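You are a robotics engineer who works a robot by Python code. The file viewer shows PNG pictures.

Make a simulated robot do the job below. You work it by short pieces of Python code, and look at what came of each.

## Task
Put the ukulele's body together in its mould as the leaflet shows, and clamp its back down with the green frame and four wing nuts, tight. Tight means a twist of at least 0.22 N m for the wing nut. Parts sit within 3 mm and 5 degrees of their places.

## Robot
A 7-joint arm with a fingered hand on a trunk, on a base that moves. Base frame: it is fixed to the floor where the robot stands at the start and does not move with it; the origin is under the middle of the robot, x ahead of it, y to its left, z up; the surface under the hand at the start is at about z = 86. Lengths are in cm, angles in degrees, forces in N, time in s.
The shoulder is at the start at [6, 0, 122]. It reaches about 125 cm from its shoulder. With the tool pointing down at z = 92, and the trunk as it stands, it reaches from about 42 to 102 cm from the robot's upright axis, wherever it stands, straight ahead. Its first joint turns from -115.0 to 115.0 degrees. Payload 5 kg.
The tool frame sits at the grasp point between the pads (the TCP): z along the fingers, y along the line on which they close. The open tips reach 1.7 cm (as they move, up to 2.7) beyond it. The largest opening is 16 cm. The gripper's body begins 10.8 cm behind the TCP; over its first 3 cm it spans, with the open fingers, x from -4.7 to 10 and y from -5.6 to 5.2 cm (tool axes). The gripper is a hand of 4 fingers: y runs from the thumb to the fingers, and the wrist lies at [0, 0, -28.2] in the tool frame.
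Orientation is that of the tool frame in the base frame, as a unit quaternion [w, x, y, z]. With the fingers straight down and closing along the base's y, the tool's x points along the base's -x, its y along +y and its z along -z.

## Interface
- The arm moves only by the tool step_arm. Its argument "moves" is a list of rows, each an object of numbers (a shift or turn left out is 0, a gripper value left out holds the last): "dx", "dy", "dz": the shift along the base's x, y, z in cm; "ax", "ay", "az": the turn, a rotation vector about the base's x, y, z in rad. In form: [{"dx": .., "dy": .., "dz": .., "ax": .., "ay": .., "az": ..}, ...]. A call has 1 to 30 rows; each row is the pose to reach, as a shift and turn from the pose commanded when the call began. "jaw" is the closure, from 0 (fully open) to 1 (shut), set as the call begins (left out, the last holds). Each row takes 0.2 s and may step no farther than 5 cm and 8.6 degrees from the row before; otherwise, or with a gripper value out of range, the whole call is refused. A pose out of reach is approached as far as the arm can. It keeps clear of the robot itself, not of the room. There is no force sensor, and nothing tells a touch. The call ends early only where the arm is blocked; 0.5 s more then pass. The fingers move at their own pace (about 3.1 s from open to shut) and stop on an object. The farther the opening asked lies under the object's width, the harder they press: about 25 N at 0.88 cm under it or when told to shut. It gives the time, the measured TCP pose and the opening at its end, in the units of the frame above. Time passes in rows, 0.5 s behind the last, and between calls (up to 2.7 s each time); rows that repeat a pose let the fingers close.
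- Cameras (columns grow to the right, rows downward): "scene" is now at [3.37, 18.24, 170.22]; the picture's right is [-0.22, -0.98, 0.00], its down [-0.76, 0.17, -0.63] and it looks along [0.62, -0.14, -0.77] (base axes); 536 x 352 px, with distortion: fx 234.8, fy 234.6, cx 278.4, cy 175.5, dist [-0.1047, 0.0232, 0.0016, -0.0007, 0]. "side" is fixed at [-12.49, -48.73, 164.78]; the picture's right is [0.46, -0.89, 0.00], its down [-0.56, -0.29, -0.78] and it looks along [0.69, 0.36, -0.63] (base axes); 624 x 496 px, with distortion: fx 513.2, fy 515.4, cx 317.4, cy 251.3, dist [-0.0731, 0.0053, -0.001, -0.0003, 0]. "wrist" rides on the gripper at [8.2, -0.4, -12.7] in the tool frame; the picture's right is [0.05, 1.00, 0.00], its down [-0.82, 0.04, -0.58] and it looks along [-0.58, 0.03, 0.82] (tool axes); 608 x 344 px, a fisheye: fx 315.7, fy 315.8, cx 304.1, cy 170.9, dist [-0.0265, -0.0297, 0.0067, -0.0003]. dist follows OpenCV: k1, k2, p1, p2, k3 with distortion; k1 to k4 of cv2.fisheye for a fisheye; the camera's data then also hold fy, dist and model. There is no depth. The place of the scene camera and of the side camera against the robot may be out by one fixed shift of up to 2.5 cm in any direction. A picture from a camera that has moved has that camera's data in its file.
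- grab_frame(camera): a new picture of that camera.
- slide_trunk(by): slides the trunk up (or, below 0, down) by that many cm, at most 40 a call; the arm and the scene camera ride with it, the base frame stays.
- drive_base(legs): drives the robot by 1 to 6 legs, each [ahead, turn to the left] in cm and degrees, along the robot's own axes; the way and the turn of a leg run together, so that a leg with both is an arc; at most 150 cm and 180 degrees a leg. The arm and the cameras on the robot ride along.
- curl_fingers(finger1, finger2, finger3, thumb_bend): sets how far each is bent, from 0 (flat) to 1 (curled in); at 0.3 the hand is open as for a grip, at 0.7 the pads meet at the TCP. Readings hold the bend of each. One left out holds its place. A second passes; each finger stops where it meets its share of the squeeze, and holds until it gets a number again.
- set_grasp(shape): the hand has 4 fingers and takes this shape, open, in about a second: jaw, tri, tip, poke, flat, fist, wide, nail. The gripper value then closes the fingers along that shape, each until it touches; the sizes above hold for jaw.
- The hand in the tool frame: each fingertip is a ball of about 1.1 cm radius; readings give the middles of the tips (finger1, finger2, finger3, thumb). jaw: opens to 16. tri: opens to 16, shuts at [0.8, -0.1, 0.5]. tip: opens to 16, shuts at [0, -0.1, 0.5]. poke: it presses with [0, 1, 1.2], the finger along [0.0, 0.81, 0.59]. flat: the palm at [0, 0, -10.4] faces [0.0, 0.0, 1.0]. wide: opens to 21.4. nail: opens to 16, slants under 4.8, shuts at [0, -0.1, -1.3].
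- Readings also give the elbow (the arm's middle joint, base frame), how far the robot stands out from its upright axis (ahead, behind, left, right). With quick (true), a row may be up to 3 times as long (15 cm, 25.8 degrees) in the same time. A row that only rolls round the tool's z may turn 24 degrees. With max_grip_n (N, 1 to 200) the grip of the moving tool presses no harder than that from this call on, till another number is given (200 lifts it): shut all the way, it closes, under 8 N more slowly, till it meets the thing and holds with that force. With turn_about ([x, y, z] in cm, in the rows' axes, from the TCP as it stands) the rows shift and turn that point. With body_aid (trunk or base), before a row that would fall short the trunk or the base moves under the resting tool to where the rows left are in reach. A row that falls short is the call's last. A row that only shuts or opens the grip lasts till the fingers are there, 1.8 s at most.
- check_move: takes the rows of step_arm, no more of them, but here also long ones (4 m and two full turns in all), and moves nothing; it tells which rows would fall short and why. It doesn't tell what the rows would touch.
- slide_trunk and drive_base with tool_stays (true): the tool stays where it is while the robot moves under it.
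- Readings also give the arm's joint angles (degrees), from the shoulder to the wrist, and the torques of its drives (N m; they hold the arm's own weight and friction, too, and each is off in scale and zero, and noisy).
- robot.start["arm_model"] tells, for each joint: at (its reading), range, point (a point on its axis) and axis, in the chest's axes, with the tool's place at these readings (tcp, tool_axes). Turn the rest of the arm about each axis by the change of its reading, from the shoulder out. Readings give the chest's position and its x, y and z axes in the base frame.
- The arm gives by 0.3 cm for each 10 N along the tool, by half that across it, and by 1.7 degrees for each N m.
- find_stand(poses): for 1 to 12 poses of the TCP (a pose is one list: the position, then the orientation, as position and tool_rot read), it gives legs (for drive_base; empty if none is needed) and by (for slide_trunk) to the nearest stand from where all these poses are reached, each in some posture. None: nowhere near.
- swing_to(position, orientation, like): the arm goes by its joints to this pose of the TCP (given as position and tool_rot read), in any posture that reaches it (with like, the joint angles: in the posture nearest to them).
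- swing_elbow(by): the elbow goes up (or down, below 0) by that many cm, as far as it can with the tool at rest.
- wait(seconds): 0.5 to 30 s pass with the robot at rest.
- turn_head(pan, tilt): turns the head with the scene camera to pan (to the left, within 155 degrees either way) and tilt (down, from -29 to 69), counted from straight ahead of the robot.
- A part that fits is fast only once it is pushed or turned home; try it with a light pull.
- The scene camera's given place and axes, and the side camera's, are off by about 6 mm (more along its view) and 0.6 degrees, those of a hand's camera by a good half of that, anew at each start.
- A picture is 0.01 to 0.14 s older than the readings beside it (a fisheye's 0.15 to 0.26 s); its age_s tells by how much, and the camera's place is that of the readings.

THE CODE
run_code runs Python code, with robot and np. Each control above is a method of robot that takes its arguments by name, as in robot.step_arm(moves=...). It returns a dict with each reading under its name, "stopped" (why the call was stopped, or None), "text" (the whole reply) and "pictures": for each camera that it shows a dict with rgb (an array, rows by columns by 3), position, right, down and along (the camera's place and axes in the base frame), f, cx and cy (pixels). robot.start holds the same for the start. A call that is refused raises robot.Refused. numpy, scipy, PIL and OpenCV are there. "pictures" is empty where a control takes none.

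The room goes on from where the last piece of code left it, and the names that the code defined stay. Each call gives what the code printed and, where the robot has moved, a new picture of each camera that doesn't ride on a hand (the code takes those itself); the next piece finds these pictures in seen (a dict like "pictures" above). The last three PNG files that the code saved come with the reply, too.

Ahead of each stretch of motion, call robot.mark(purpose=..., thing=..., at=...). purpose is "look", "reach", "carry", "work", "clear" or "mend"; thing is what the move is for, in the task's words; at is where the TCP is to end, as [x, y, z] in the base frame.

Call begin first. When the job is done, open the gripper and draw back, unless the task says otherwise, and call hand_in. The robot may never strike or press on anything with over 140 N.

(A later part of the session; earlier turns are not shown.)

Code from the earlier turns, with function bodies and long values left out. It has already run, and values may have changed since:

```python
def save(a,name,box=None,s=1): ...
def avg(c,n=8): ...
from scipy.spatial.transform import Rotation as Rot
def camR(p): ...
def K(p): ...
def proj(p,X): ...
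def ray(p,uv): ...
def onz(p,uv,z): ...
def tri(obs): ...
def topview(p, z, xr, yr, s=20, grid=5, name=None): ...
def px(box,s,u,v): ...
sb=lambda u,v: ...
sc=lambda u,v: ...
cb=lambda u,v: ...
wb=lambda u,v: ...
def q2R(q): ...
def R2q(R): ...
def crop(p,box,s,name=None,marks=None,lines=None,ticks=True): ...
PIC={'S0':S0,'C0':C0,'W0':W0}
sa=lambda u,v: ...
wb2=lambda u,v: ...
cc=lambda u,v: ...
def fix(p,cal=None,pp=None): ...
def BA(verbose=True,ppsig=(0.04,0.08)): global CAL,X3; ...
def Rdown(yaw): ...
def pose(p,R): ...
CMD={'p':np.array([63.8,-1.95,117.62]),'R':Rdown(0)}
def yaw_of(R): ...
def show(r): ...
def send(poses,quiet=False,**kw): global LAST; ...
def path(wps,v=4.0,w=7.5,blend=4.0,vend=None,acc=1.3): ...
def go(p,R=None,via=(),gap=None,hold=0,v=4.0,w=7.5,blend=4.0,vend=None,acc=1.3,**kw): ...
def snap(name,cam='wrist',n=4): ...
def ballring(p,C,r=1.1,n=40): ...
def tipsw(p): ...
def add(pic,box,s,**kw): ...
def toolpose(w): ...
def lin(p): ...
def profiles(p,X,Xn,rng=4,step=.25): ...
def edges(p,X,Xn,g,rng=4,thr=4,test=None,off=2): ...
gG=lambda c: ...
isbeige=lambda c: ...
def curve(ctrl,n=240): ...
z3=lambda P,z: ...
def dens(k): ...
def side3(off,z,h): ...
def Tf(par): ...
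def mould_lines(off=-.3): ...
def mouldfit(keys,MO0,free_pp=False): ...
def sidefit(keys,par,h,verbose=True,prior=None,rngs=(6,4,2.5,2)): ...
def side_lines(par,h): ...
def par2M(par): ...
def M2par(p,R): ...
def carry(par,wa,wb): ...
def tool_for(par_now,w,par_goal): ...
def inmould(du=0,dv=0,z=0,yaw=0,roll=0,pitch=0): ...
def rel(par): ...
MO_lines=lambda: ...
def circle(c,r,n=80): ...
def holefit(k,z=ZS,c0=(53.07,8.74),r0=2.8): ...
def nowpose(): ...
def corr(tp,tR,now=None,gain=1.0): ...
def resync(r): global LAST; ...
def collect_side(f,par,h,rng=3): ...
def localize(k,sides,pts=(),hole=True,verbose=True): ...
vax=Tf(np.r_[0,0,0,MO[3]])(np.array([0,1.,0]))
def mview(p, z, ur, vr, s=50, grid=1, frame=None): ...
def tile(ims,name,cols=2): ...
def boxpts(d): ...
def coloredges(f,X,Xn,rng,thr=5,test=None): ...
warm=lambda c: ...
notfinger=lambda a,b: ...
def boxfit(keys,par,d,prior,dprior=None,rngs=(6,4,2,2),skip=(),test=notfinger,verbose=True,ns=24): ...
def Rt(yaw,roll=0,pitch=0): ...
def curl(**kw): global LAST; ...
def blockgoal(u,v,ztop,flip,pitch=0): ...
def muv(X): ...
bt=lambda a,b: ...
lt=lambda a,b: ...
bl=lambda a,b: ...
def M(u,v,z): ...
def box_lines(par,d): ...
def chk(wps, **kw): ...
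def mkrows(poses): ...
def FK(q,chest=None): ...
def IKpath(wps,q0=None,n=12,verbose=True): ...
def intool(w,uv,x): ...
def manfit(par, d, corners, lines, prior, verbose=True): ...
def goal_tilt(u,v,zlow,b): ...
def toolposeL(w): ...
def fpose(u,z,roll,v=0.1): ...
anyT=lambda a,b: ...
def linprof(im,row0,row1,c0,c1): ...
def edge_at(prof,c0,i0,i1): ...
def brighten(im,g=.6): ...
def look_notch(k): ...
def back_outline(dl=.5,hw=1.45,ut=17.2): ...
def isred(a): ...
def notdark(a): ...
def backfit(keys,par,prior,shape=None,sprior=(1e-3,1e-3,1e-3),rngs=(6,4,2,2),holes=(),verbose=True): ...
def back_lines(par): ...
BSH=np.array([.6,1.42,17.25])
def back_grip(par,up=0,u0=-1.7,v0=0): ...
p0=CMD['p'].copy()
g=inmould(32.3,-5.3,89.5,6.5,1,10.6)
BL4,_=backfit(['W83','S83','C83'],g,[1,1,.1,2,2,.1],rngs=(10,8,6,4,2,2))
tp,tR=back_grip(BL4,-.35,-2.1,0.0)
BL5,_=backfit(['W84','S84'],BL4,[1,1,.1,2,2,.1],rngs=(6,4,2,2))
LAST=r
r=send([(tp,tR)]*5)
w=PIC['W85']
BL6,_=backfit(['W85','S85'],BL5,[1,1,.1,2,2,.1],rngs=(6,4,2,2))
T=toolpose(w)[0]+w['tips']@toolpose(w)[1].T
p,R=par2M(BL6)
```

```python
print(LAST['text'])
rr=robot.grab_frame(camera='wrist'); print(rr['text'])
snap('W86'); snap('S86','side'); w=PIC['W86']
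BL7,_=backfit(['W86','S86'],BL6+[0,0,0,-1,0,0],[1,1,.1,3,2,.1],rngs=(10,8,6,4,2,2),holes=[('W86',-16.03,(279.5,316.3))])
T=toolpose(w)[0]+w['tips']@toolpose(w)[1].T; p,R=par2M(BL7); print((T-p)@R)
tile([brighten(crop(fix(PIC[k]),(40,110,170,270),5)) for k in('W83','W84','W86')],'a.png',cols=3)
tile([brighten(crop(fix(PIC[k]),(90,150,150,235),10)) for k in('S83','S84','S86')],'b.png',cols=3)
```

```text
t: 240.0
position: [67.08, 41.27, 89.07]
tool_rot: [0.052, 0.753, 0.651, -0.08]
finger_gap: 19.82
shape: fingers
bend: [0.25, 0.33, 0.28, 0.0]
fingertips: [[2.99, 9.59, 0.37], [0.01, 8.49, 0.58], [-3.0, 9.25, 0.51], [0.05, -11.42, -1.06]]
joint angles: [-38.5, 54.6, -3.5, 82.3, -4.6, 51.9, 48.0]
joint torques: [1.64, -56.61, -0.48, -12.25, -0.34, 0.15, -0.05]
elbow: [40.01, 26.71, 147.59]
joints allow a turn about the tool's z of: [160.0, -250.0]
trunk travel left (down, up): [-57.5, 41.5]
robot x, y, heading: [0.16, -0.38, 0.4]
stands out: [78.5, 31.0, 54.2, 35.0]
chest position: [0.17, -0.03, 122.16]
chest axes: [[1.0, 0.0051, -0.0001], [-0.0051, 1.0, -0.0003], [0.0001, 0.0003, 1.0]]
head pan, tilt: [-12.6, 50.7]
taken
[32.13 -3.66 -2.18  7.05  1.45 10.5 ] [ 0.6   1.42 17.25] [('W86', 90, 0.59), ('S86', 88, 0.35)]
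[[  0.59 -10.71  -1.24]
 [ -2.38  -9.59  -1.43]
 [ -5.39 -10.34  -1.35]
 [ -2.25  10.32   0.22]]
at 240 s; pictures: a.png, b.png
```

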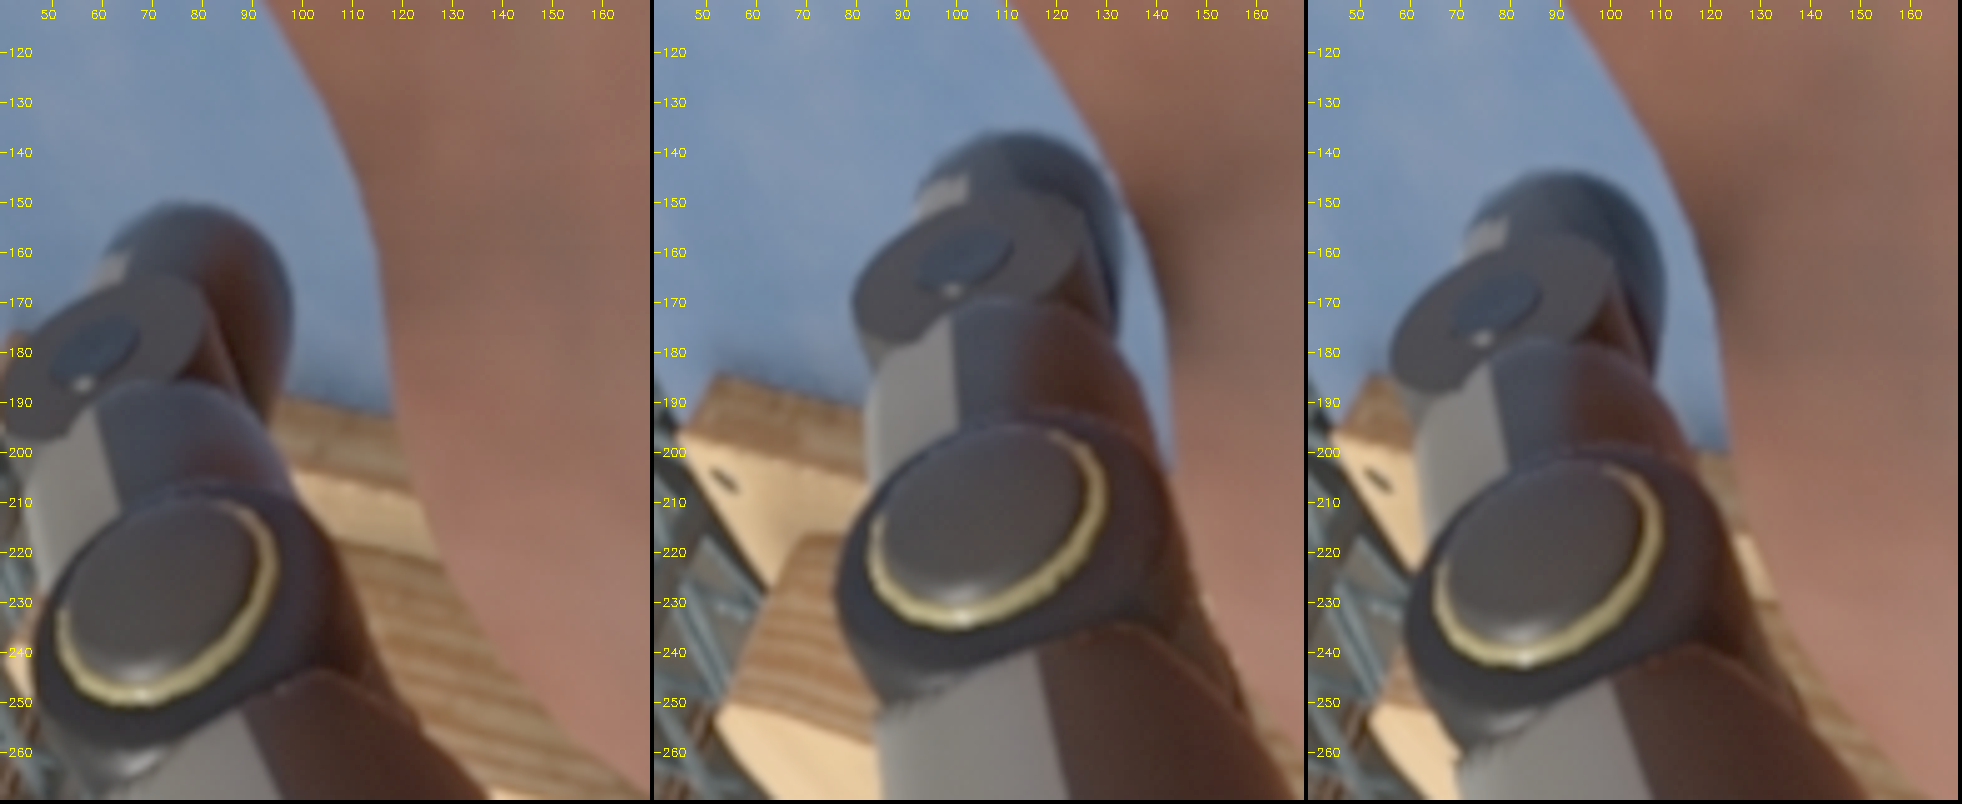

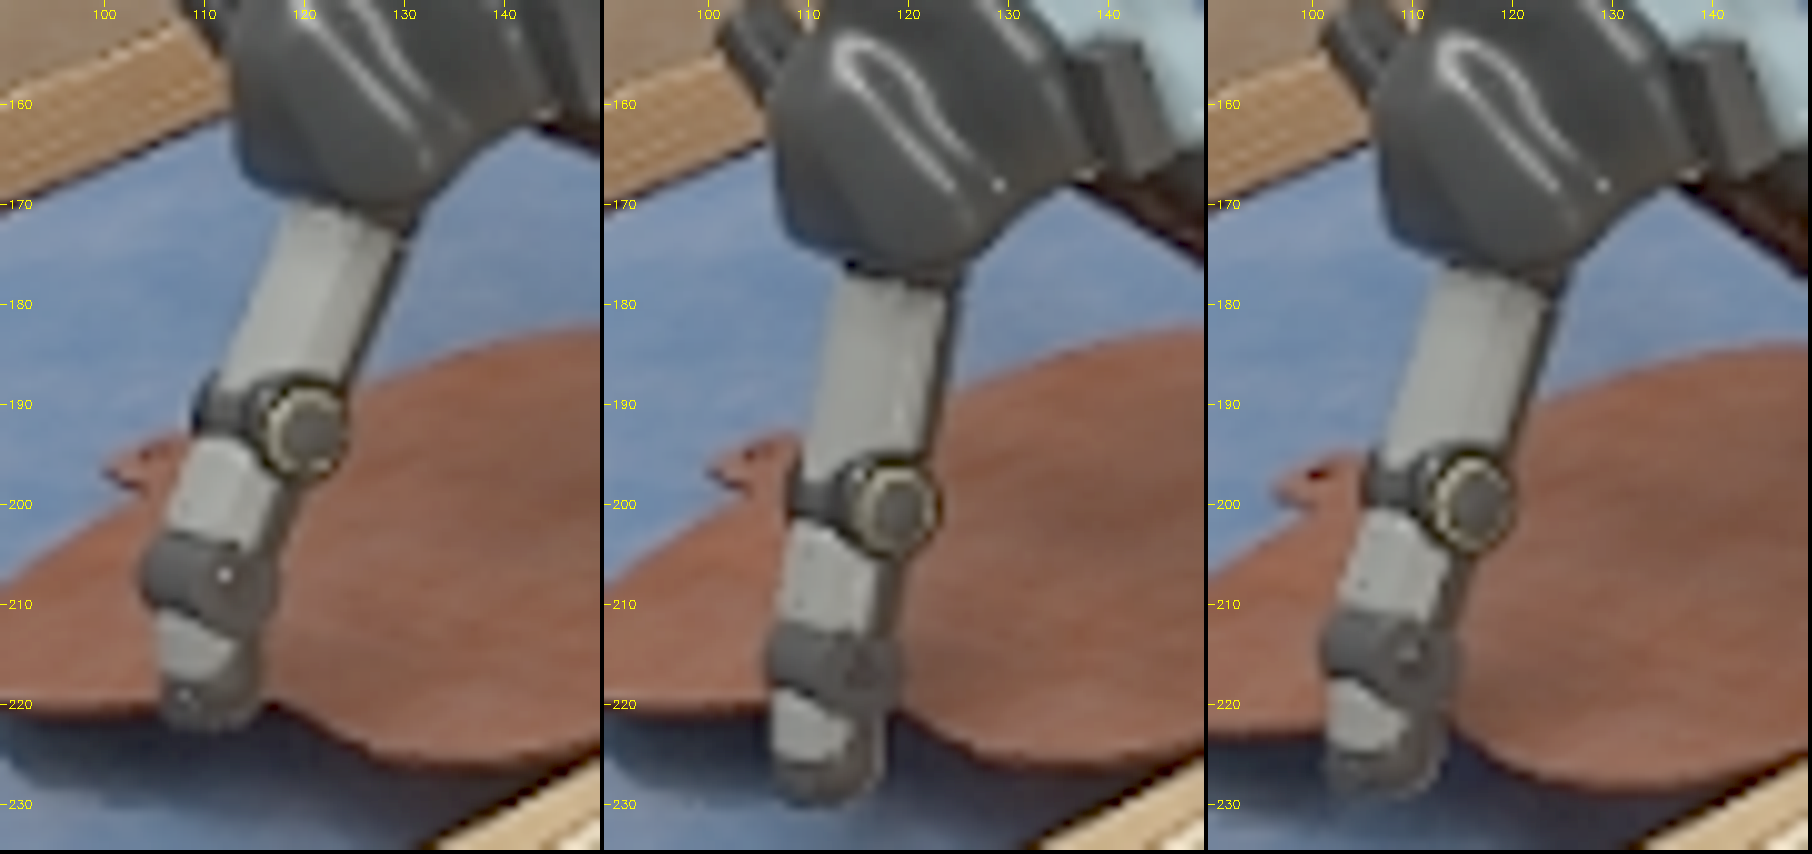

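```python
r=robot.curl_fingers(thumb_bend=0.28); LAST=r; show(r)
r=send([(tp,tR)]*3)
snap('W87'); snap('S87','side'); w=PIC['W87']
BL8,_=backfit(['W87','S87'],BL7,[1,1,.1,3,2,.1],rngs=(8,6,4,2,2))
T=toolpose(w)[0]+w['tips']@toolpose(w)[1].T; p,R=par2M(BL8); print((T-p)@R)
crop(fix(w),(0,0,608,344),2.6,'a.png',lines=back_lines(BL8))
```

```text
t 241.3 pos [67.08 41.37 89.27] err [-0.    0.13  0.05] roterr [-0.14  0.17 -0.16] gap 18.8 stopped None
   q [-38.5, 54.5, -3.4, 82.2, -4.6, 52.1, 47.9] tau [1.3, -52.49, -0.47, -11.38, -0.35, 0.07, -0.05]
   tips [[3.03, 9.94, 0.29], [0.06, 8.54, 0.46], [-2.99, 9.54, 0.47], [0.04, -10.06, -0.07]] bend [0.22, 0.32, 0.25, 0.21]
t 242.0 pos [67.12 41.35 89.29] err [0.04 0.11 0.07] roterr [ 0.12  0.24 -0.09] gap 18.78 stopped None
   q [-38.3, 54.5, -3.3, 82.3, -4.5, 52.0, 47.7] tau [0.98, -52.36, -1.3, -11.32, -0.36, 0.4, -0.02]
   tips [[3.03, 9.94, 0.29], [0.0, 8.63, 0.56], [-2.99, 9.54, 0.47], [-0.04, -10.08, -0.06]] bend [0.23, 0.33, 0.26, 0.22]
[32.11 -4.25 -2.09  7.65 -1.78 10.51] [ 0.6   1.42 17.25] [('W87', 60, 0.8), ('S87', 96, 0.38)]
[[  0.8  -10.48  -1.52]
 [ -2.21  -9.12  -1.7 ]
 [ -5.21  -9.99  -1.66]
 [ -2.     9.52   0.09]]
at 242 s; pictures: scene, side, a.png
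```

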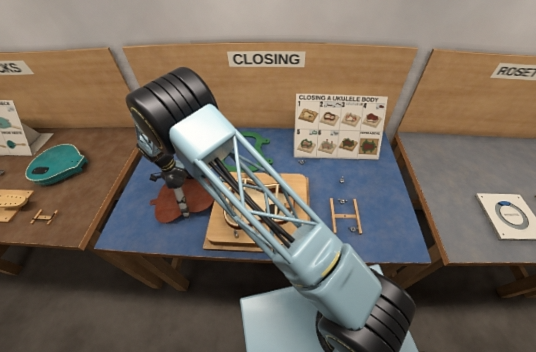

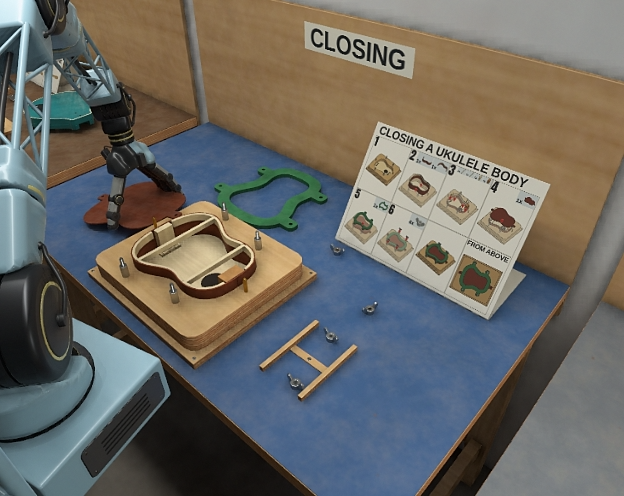

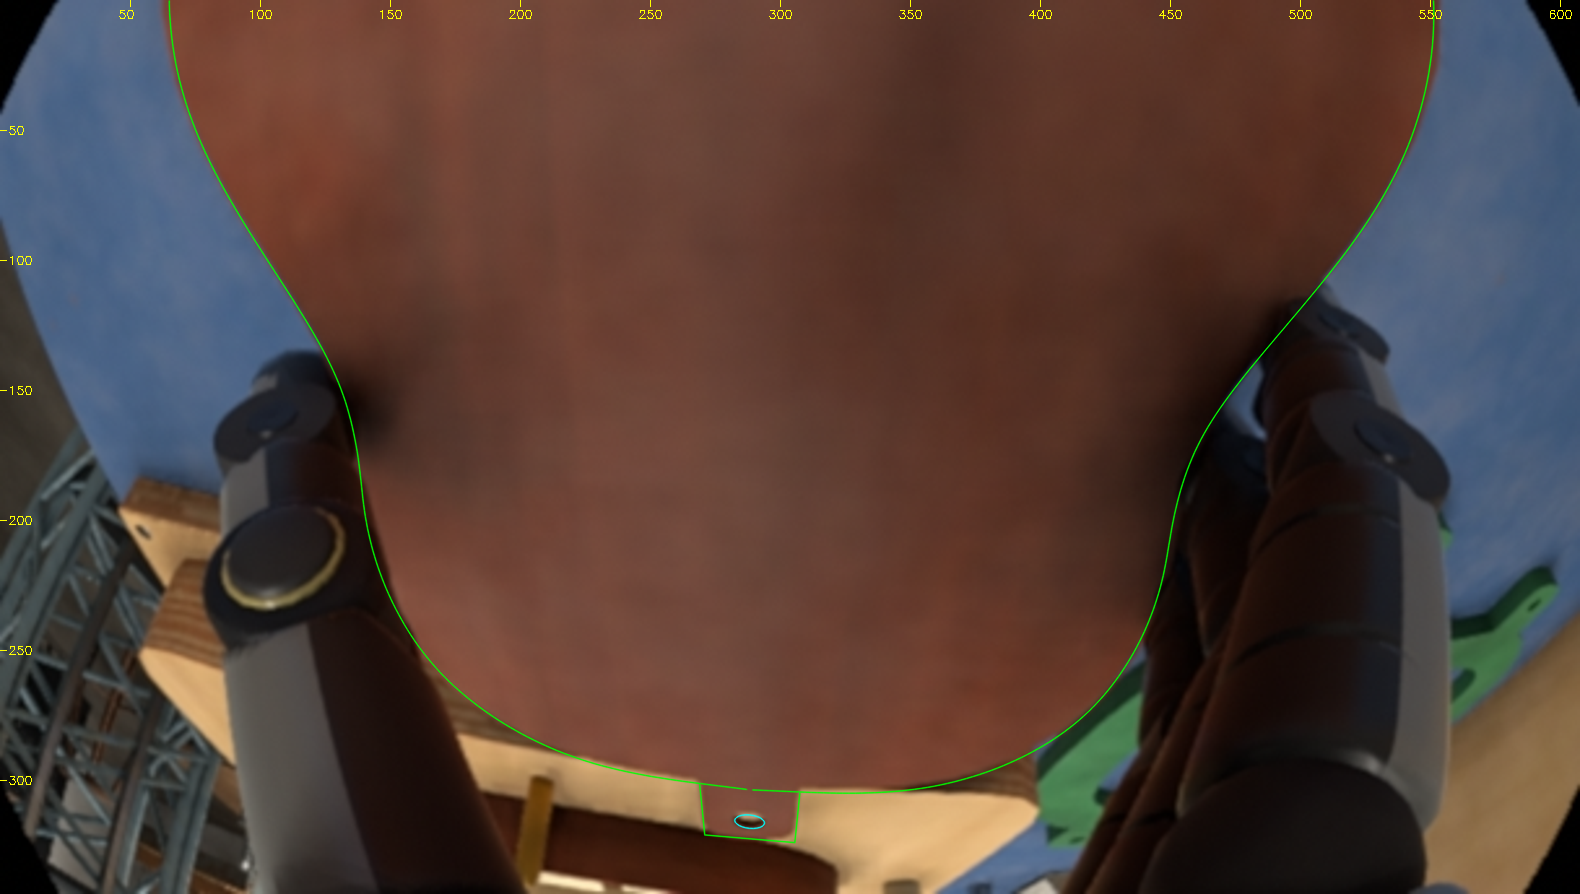

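```python
robot.mark(purpose="carry",thing="back",at=M(-2.1,0.5,94.2).tolist())
p0=CMD['p'].copy(); R0=CMD['R'].copy(); Rlev=Rot.from_rotvec(np.radians(-4)*vax).as_matrix()@R0
r=go(p0+[0,0,2.6],Rlev,v=.8,w=1.5,acc=.4,hold=2)
snap('W88'); snap('S88','side'); w=PIC['W88']
g=carry(BL8,PIC['W87'],w)
BL9,_=backfit(['W88','S88'],g,[1,1,.5,3,2,3],rngs=(8,6,4,2,2))
T=toolpose(w)[0]+w['tips']@toolpose(w)[1].T; p,R=par2M(BL9); print((T-p)@R, rel(g))
crop(fix(w),(0,0,608,344),2.6,'a.png',lines=back_lines(BL9))
crop(fix(PIC['S88']),(70,145,230,245),8,'b.png',lines=back_lines(BL9))
```

```text
t 243.7 pos [67.18 41.25 91.76] err [ 0.1   0.01 -0.06] roterr [0.09 0.19 0.01] gap 16.45 stopped None
   q [-36.5, 51.0, -1.9, 85.5, -3.2, 49.0, 45.9] tau [0.94, -55.21, 0.04, -13.67, -0.17, 0.11, -0.04]
   tips [[3.08, 9.67, 0.34], [0.0, 8.37, 0.7], [-2.96, 8.69, 0.77], [0.04, -8.0, 0.89]] bend [0.25, 0.33, 0.32, 0.3]
[32.01 -3.68  0.11  6.17 -6.56  4.08] [ 0.6   1.42 17.25] [('W88', 6, 1.18), ('S88', 13, 0.5)]
[[  1.08 -10.76  -2.15]
 [ -2.03  -9.47  -2.2 ]
 [ -4.99  -9.83  -2.19]
 [ -2.18   6.78  -0.2 ]] [32.12 -4.36  0.36  7.63 -2.33  6.5 ]
at 244 s; pictures: scene, side, a.png, b.png
```

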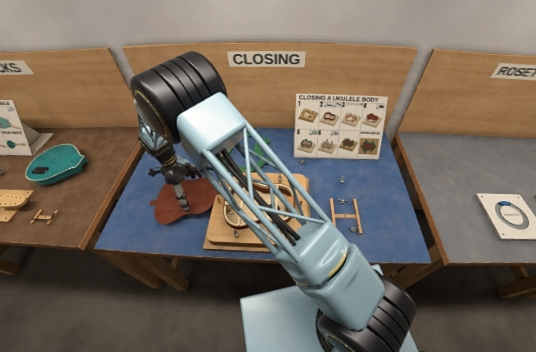

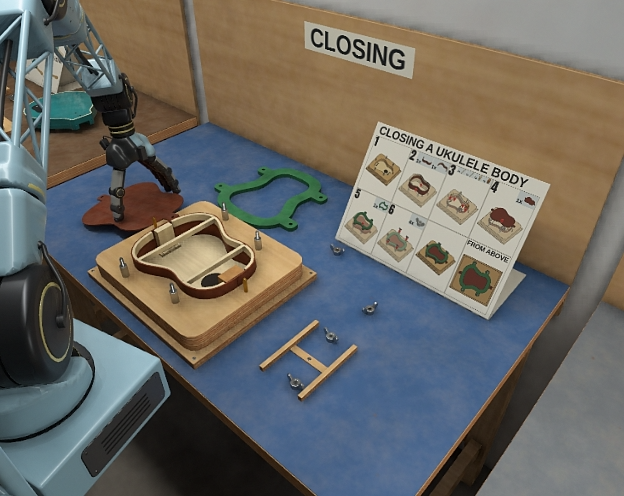

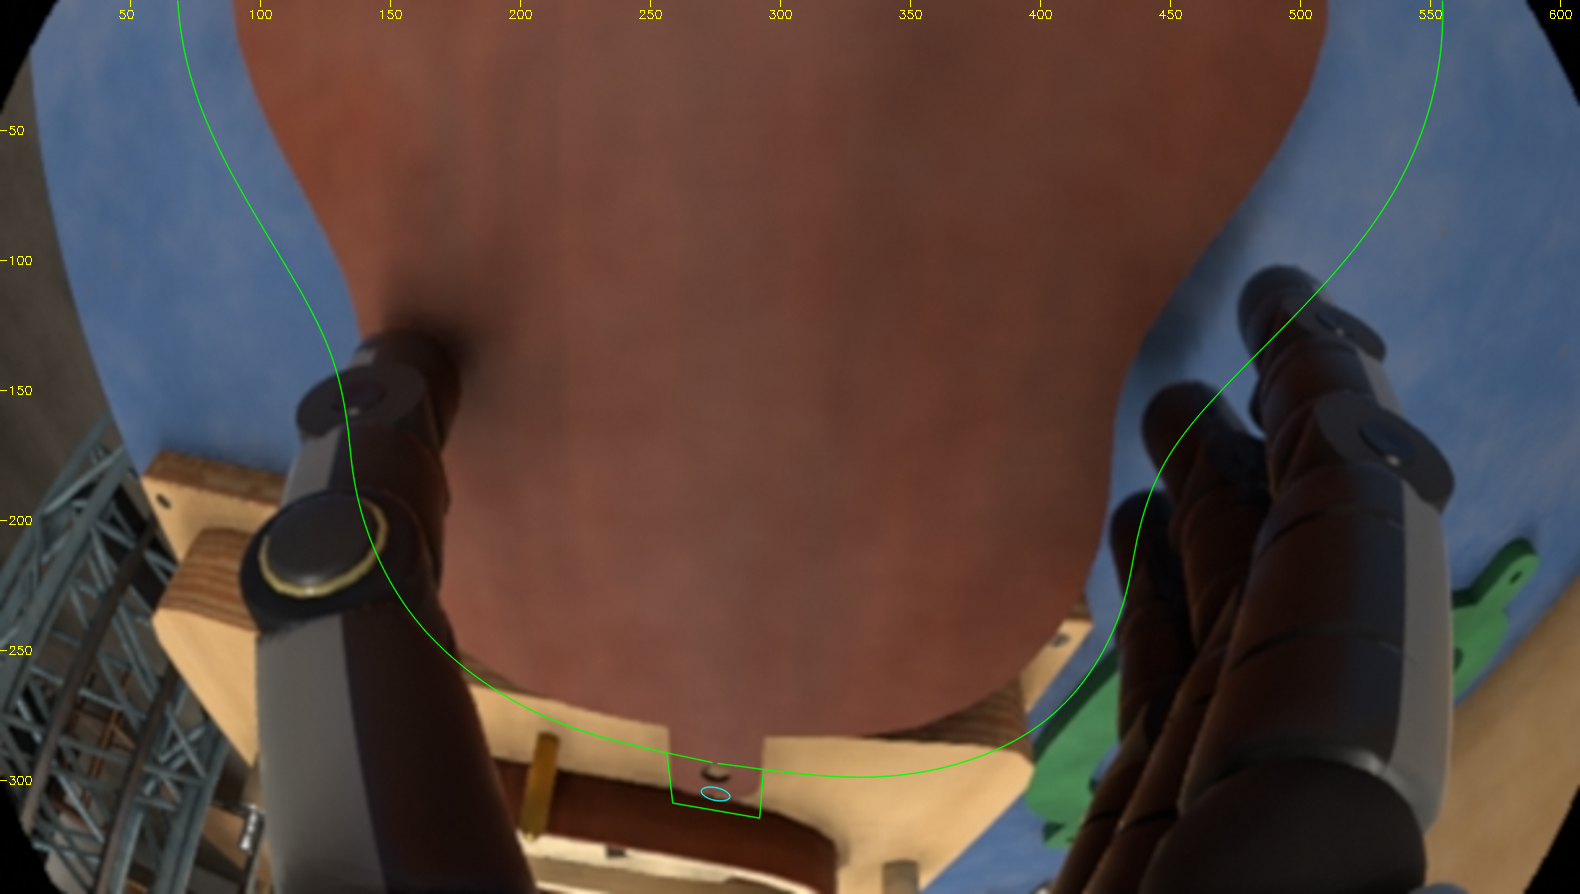

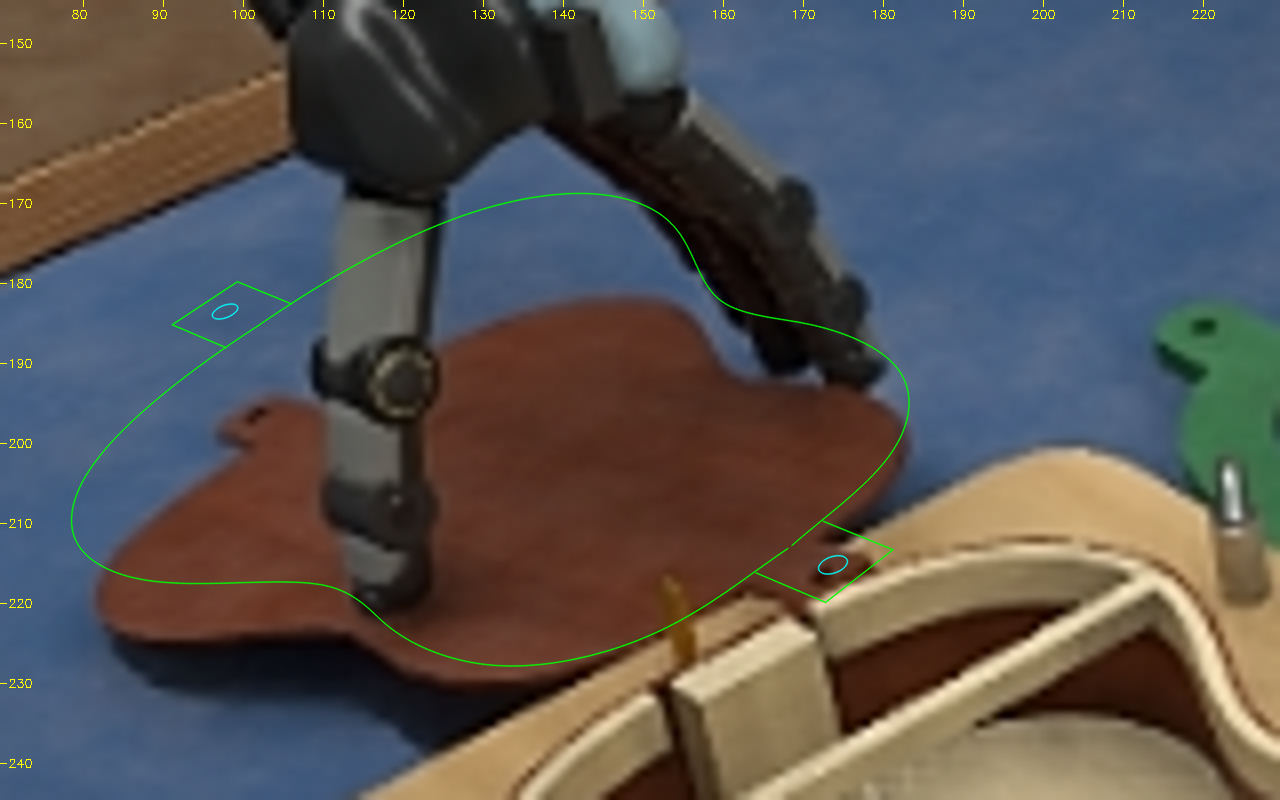

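```python
import inspect
snap('W89','wrist'); snap('S89','side'); snap('C89','scene')
from PIL import Image
for k in ['W89','S89','C89']:
    im=Image.fromarray(PIC[k]['rgb']); im=im.resize((im.width*2,im.height*2),Image.LANCZOS); im.save(k+'.png')
print(CMD)
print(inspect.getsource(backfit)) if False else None
print(BL7)
print(LAST['text'])
```

```text
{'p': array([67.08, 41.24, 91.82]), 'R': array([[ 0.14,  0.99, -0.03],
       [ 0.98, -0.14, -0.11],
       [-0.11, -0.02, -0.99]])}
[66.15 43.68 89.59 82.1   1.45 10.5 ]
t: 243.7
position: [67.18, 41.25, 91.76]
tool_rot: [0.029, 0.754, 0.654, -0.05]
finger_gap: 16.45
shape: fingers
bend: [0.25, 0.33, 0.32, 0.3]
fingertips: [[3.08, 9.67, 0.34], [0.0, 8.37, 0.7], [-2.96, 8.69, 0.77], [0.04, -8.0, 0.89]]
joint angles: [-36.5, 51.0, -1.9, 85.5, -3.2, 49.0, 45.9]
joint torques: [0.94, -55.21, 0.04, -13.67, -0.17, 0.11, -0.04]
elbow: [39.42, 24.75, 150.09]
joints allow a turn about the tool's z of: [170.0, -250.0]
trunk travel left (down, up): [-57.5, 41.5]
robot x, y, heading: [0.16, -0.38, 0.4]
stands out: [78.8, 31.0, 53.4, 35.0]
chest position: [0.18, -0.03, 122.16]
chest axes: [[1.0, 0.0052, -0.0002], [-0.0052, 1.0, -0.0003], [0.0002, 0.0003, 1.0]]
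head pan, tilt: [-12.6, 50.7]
at 244 s; pictures: W89.png, S89.png, C89.png
```

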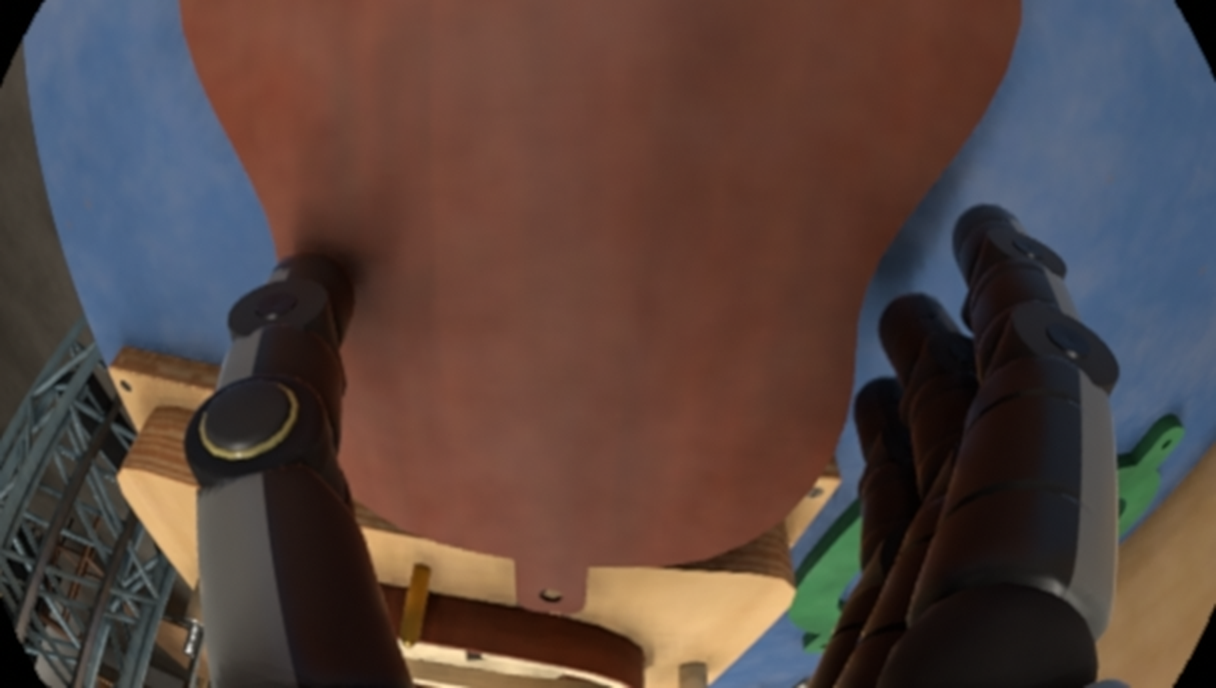

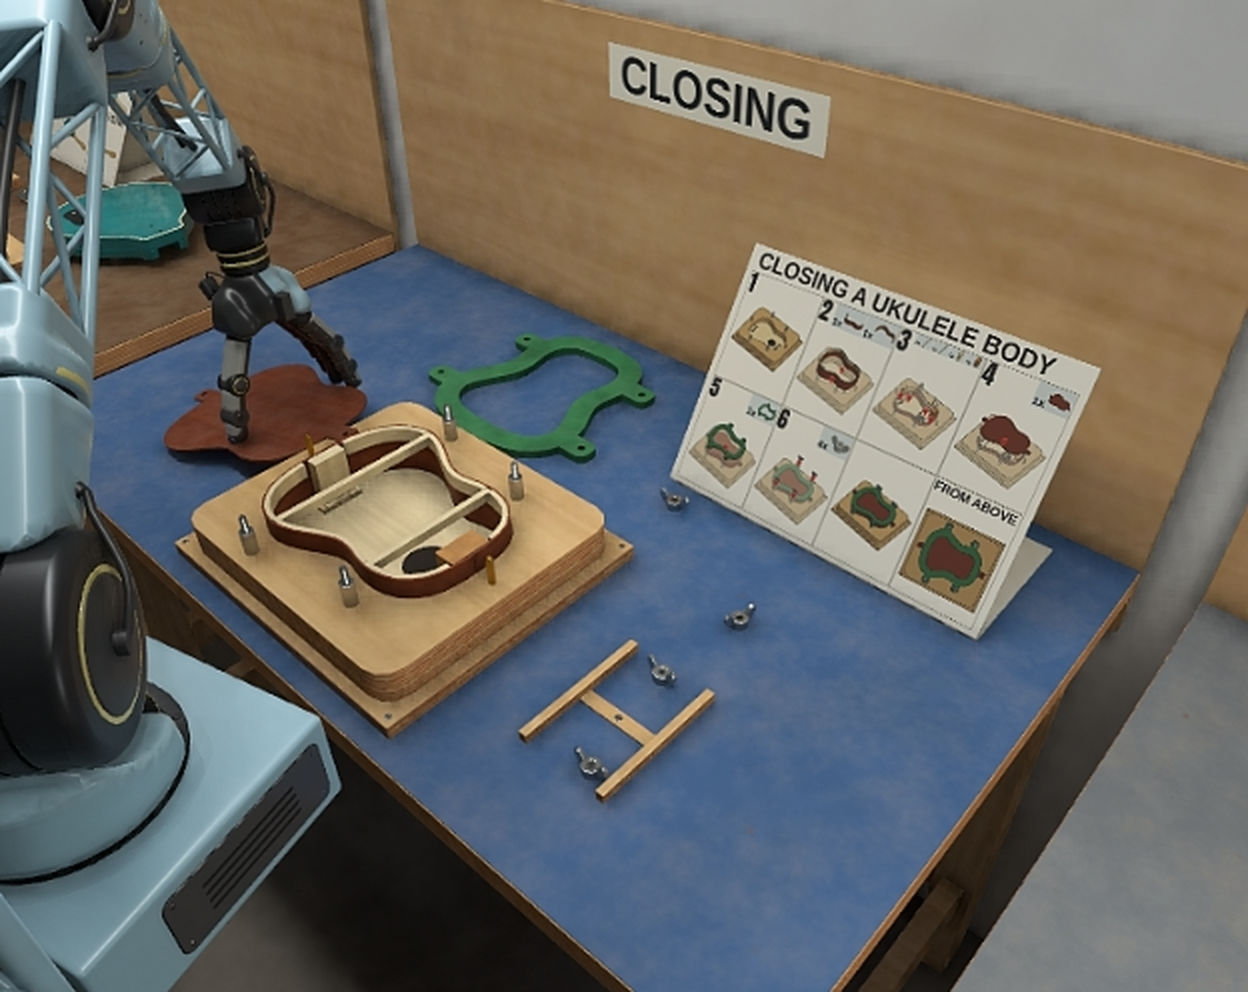

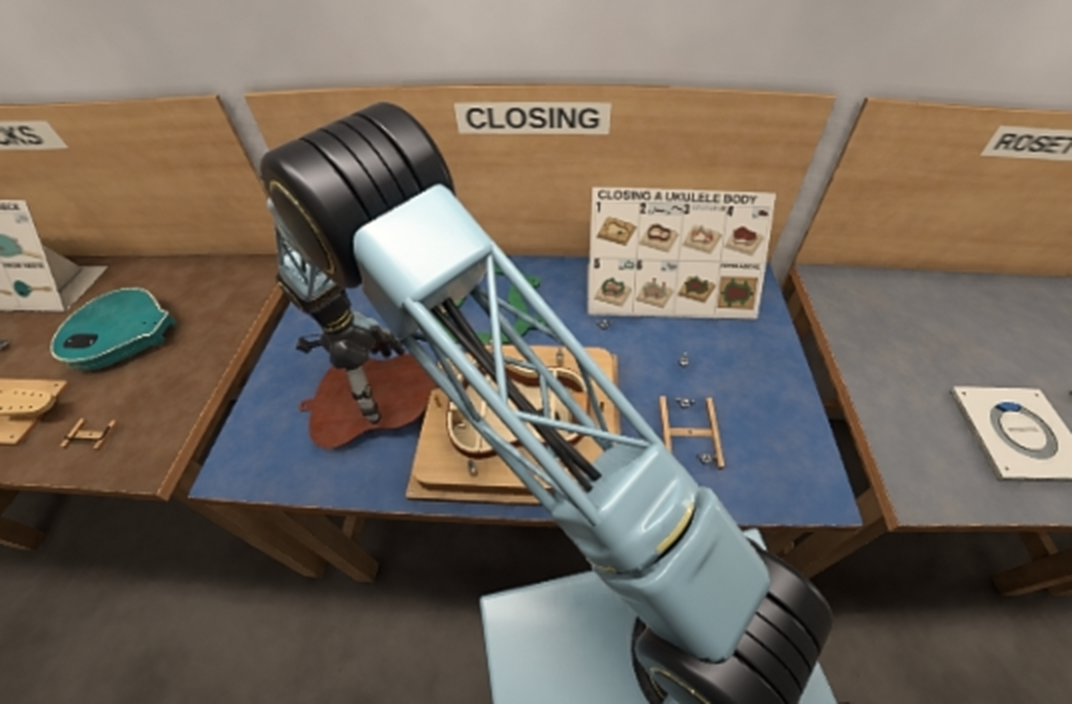

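```python
p0=np.array(BL7,float); p0[:3]+=0.7*vax
res=backfit(['W89','S89'],p0,[2,2,1,5,3,3])
print(res)
```

```text
[32.2  -3.67 -2.17  6.17 -2.12 10.75] [ 0.6   1.42 17.25] [('W89', 86, 0.7), ('S89', 123, 0.27)]
(array([66.18, 43.74, 89.6 , 81.22, -2.12, 10.75]), array([ 0.6 ,  1.42, 17.25]))
at 244 s; pictures: none, as the robot has not moved
```

```python
BL10=res[0]
f=fix(PIC['W89'])
crop(f,(0,0,608,344),3,'a.png',lines=back_lines(BL10))
crop(fix(PIC['S89']),(70,160,220,260),10,'b.png',lines=back_lines(BL10))
```

```text
at 244 s; pictures: a.png, b.png
```

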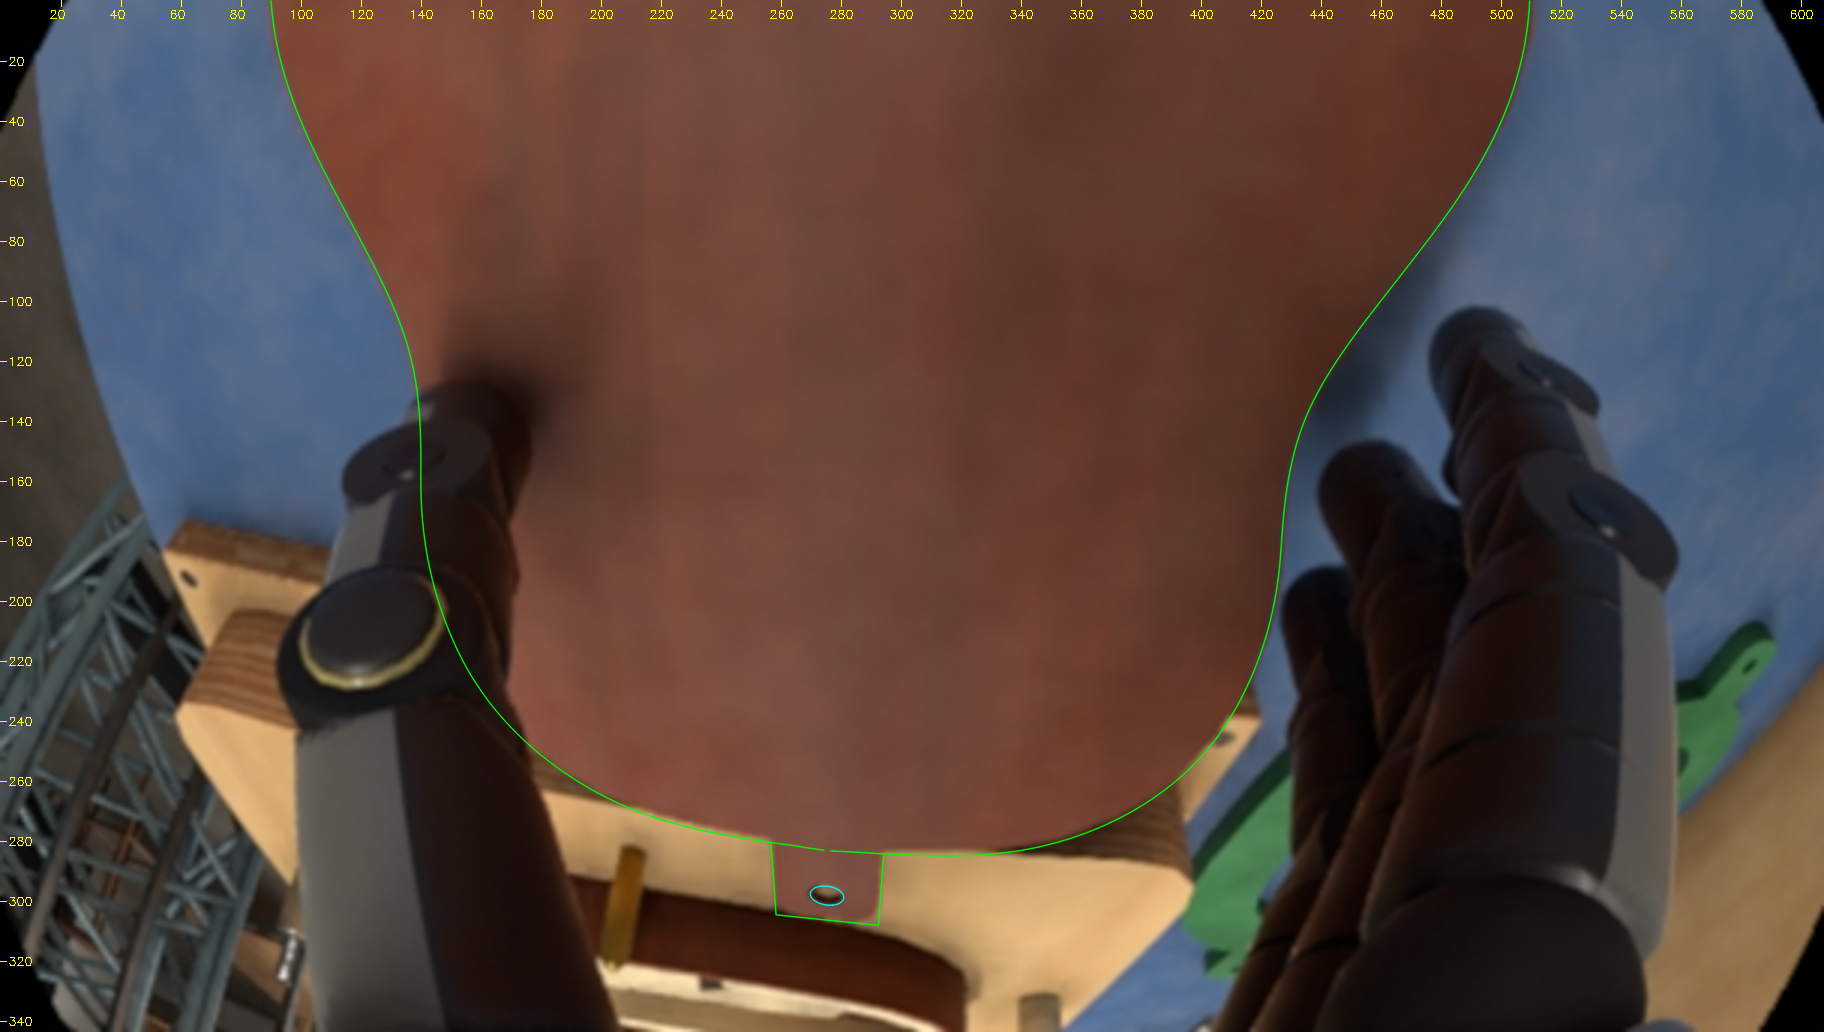

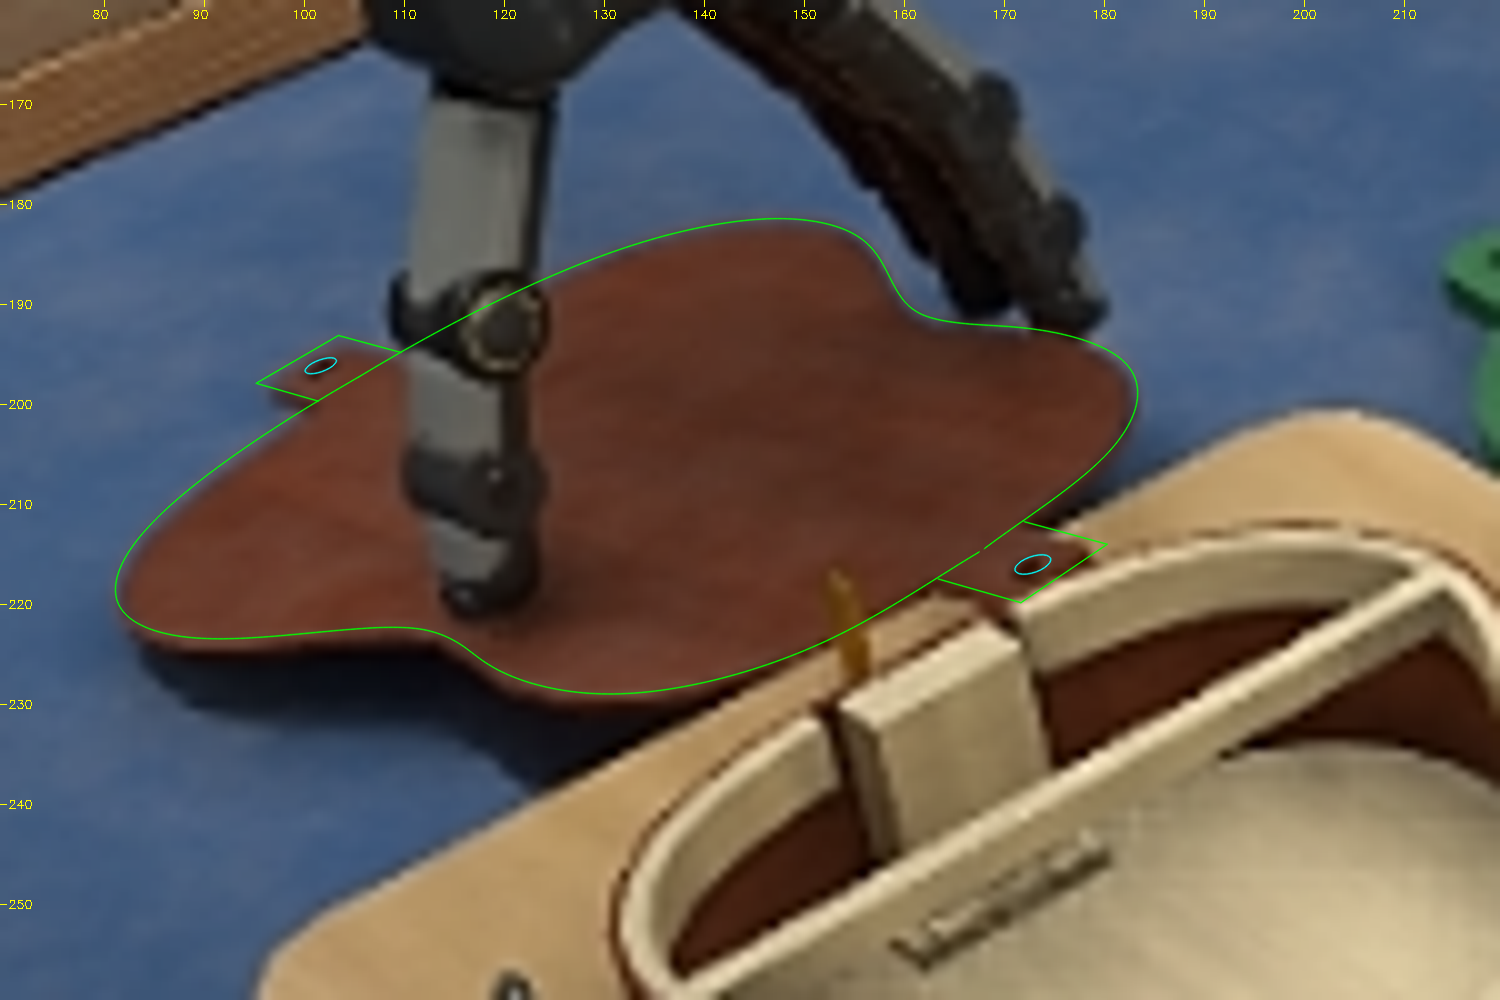

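```python
w=PIC['W89']
print('thumb DIP',intool(w,(135,156),1.2),'thumb IP',intool(w,(121,211),1.5))
print('f1 DIP',intool(w,(514,125),4.1),'f1 PIP',intool(w,(533,168),4.2))
print(w['tips'])
a=crop(dict(w,rgb=brighten(w['rgb'],2.0)),(80,100,220,344),4); b=crop(dict(w,rgb=brighten(w['rgb'],2.0)),(410,90,570,334),4)
Image.fromarray(np.hstack([a,b])).save('a.png')
for k in ['W84','W85','W86','W87','W88']:
    if k in PIC: print(k,PIC[k]['tcp'],PIC[k]['tips'].tolist())
```

```text
thumb DIP [ 1.2  -7.71 -1.66] thumb IP [ 1.5  -6.38 -5.6 ]
f1 DIP [ 4.1   9.15 -2.2 ] f1 PIP [ 4.2   7.52 -5.79]
[[ 3.08  9.67  0.34]
 [ 0.    8.37  0.7 ]
 [-2.96  8.69  0.77]
 [ 0.04 -8.    0.89]]
W84 [67.08 41.27 89.07] [[3.0, 10.96, -0.24], [0.0, 10.27, 0.09], [-2.96, 10.58, -0.19], [-0.03, -10.35, -0.12]]
W85 [67.08 41.27 89.07] [[2.99, 9.59, 0.37], [0.01, 8.49, 0.58], [-3.0, 9.25, 0.51], [0.05, -11.42, -1.06]]
W86 [67.08 41.27 89.07] [[2.99, 9.59, 0.37], [0.01, 8.49, 0.58], [-3.0, 9.25, 0.51], [0.05, -11.42, -1.06]]
W87 [67.12 41.35 89.29] [[3.03, 9.94, 0.29], [0.0, 8.63, 0.56], [-2.99, 9.54, 0.47], [-0.04, -10.08, -0.06]]
W88 [67.18 41.25 91.76] [[3.08, 9.67, 0.34], [0.0, 8.37, 0.7], [-2.96, 8.69, 0.77], [0.04, -8.0, 0.89]]
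at 244 s; pictures: a.png
```

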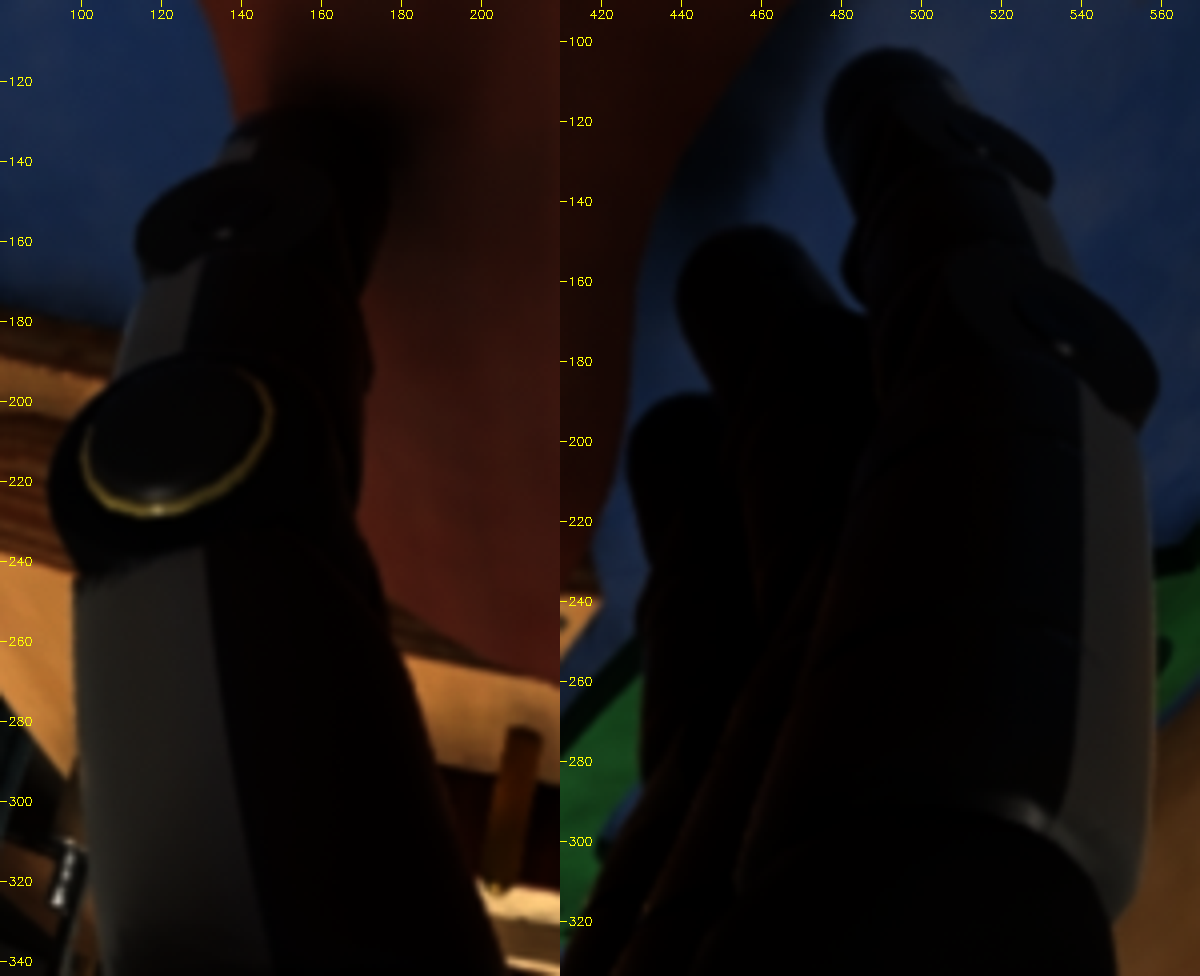

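```python
S=side3(-BSH[0],0,1); S=S[np.argsort(S[:,0])]
hw=lambda u:np.interp(u,S[:,0],np.abs(S[:,1]))
uu=np.linspace(S[0,0],S[-1,0],500); print('com',(uu*hw(uu)).sum()/hw(uu).sum(),[(u,round(float(hw(u)),2)) for u in np.arange(-6,2,.5)])
O,On=back_outline(*BSH); O=O.copy(); O[:,2]-=.25; Q=np.array([muv(x) for x in Tf(BL10)(O)]); print(Q.shape)
Z=Tf(BL10)(O)[:,2]
m=(Q[:,0]<18.1); print(np.c_[Q[m,:2],Z[m]][::2].round(2)); print('lowest',Z.min())
pg,Rg=back_grip(BL10,up=-.6,u0=-2.3); print(pg,Rg, CMD['p'], np.degrees(Rot.from_matrix(Rg@CMD['R'].T).as_rotvec()))
for t in [(3,11,-.25),(0,9.65,.35),(-3,10.3,.1),(0,-9.95,.05)]: print((pg+Rg@np.array(t)).round(2))
```

```text
com 0.7639356980452507 [(np.float64(-6.0), 8.94), (np.float64(-5.5), 8.9), (np.float64(-5.0), 8.83), (np.float64(-4.5), 8.74), (np.float64(-4.0), 8.63), (np.float64(-3.5), 8.53), (np.float64(-3.0), 8.44), (np.float64(-2.5), 8.38), (np.float64(-2.0), 8.36), (np.float64(-1.5), 8.39), (np.float64(-1.0), 8.47), (np.float64(-0.5), 8.62), (np.float64(0.0), 8.81), (np.float64(0.5), 9.04), (np.float64(1.0), 9.29), (np.float64(1.5), 9.56)]
(240, 3)
[[17.83 -3.81 92.01]
 [16.73 -3.93 92.22]
 [17.6  -6.69 92.22]
 [16.5  -6.8  92.43]
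 [15.33 -5.67 92.58]
 [15.25 -5.01 92.55]]
lowest 86.1171503860659
[65.84 41.33 89.1 ] [[ 0.15  0.99  0.01]
 [ 0.97 -0.15 -0.19]
 [-0.19  0.04 -0.98]] [67.08 41.24 91.82] [-4.6  -2.49 -0.22]
[77.17 42.69 89.18]
[75.39 39.86 89.1 ]
[75.58 36.9  89.93]
[56.01 42.77 88.69]
at 244 s; pictures: none, as the robot has not moved
```

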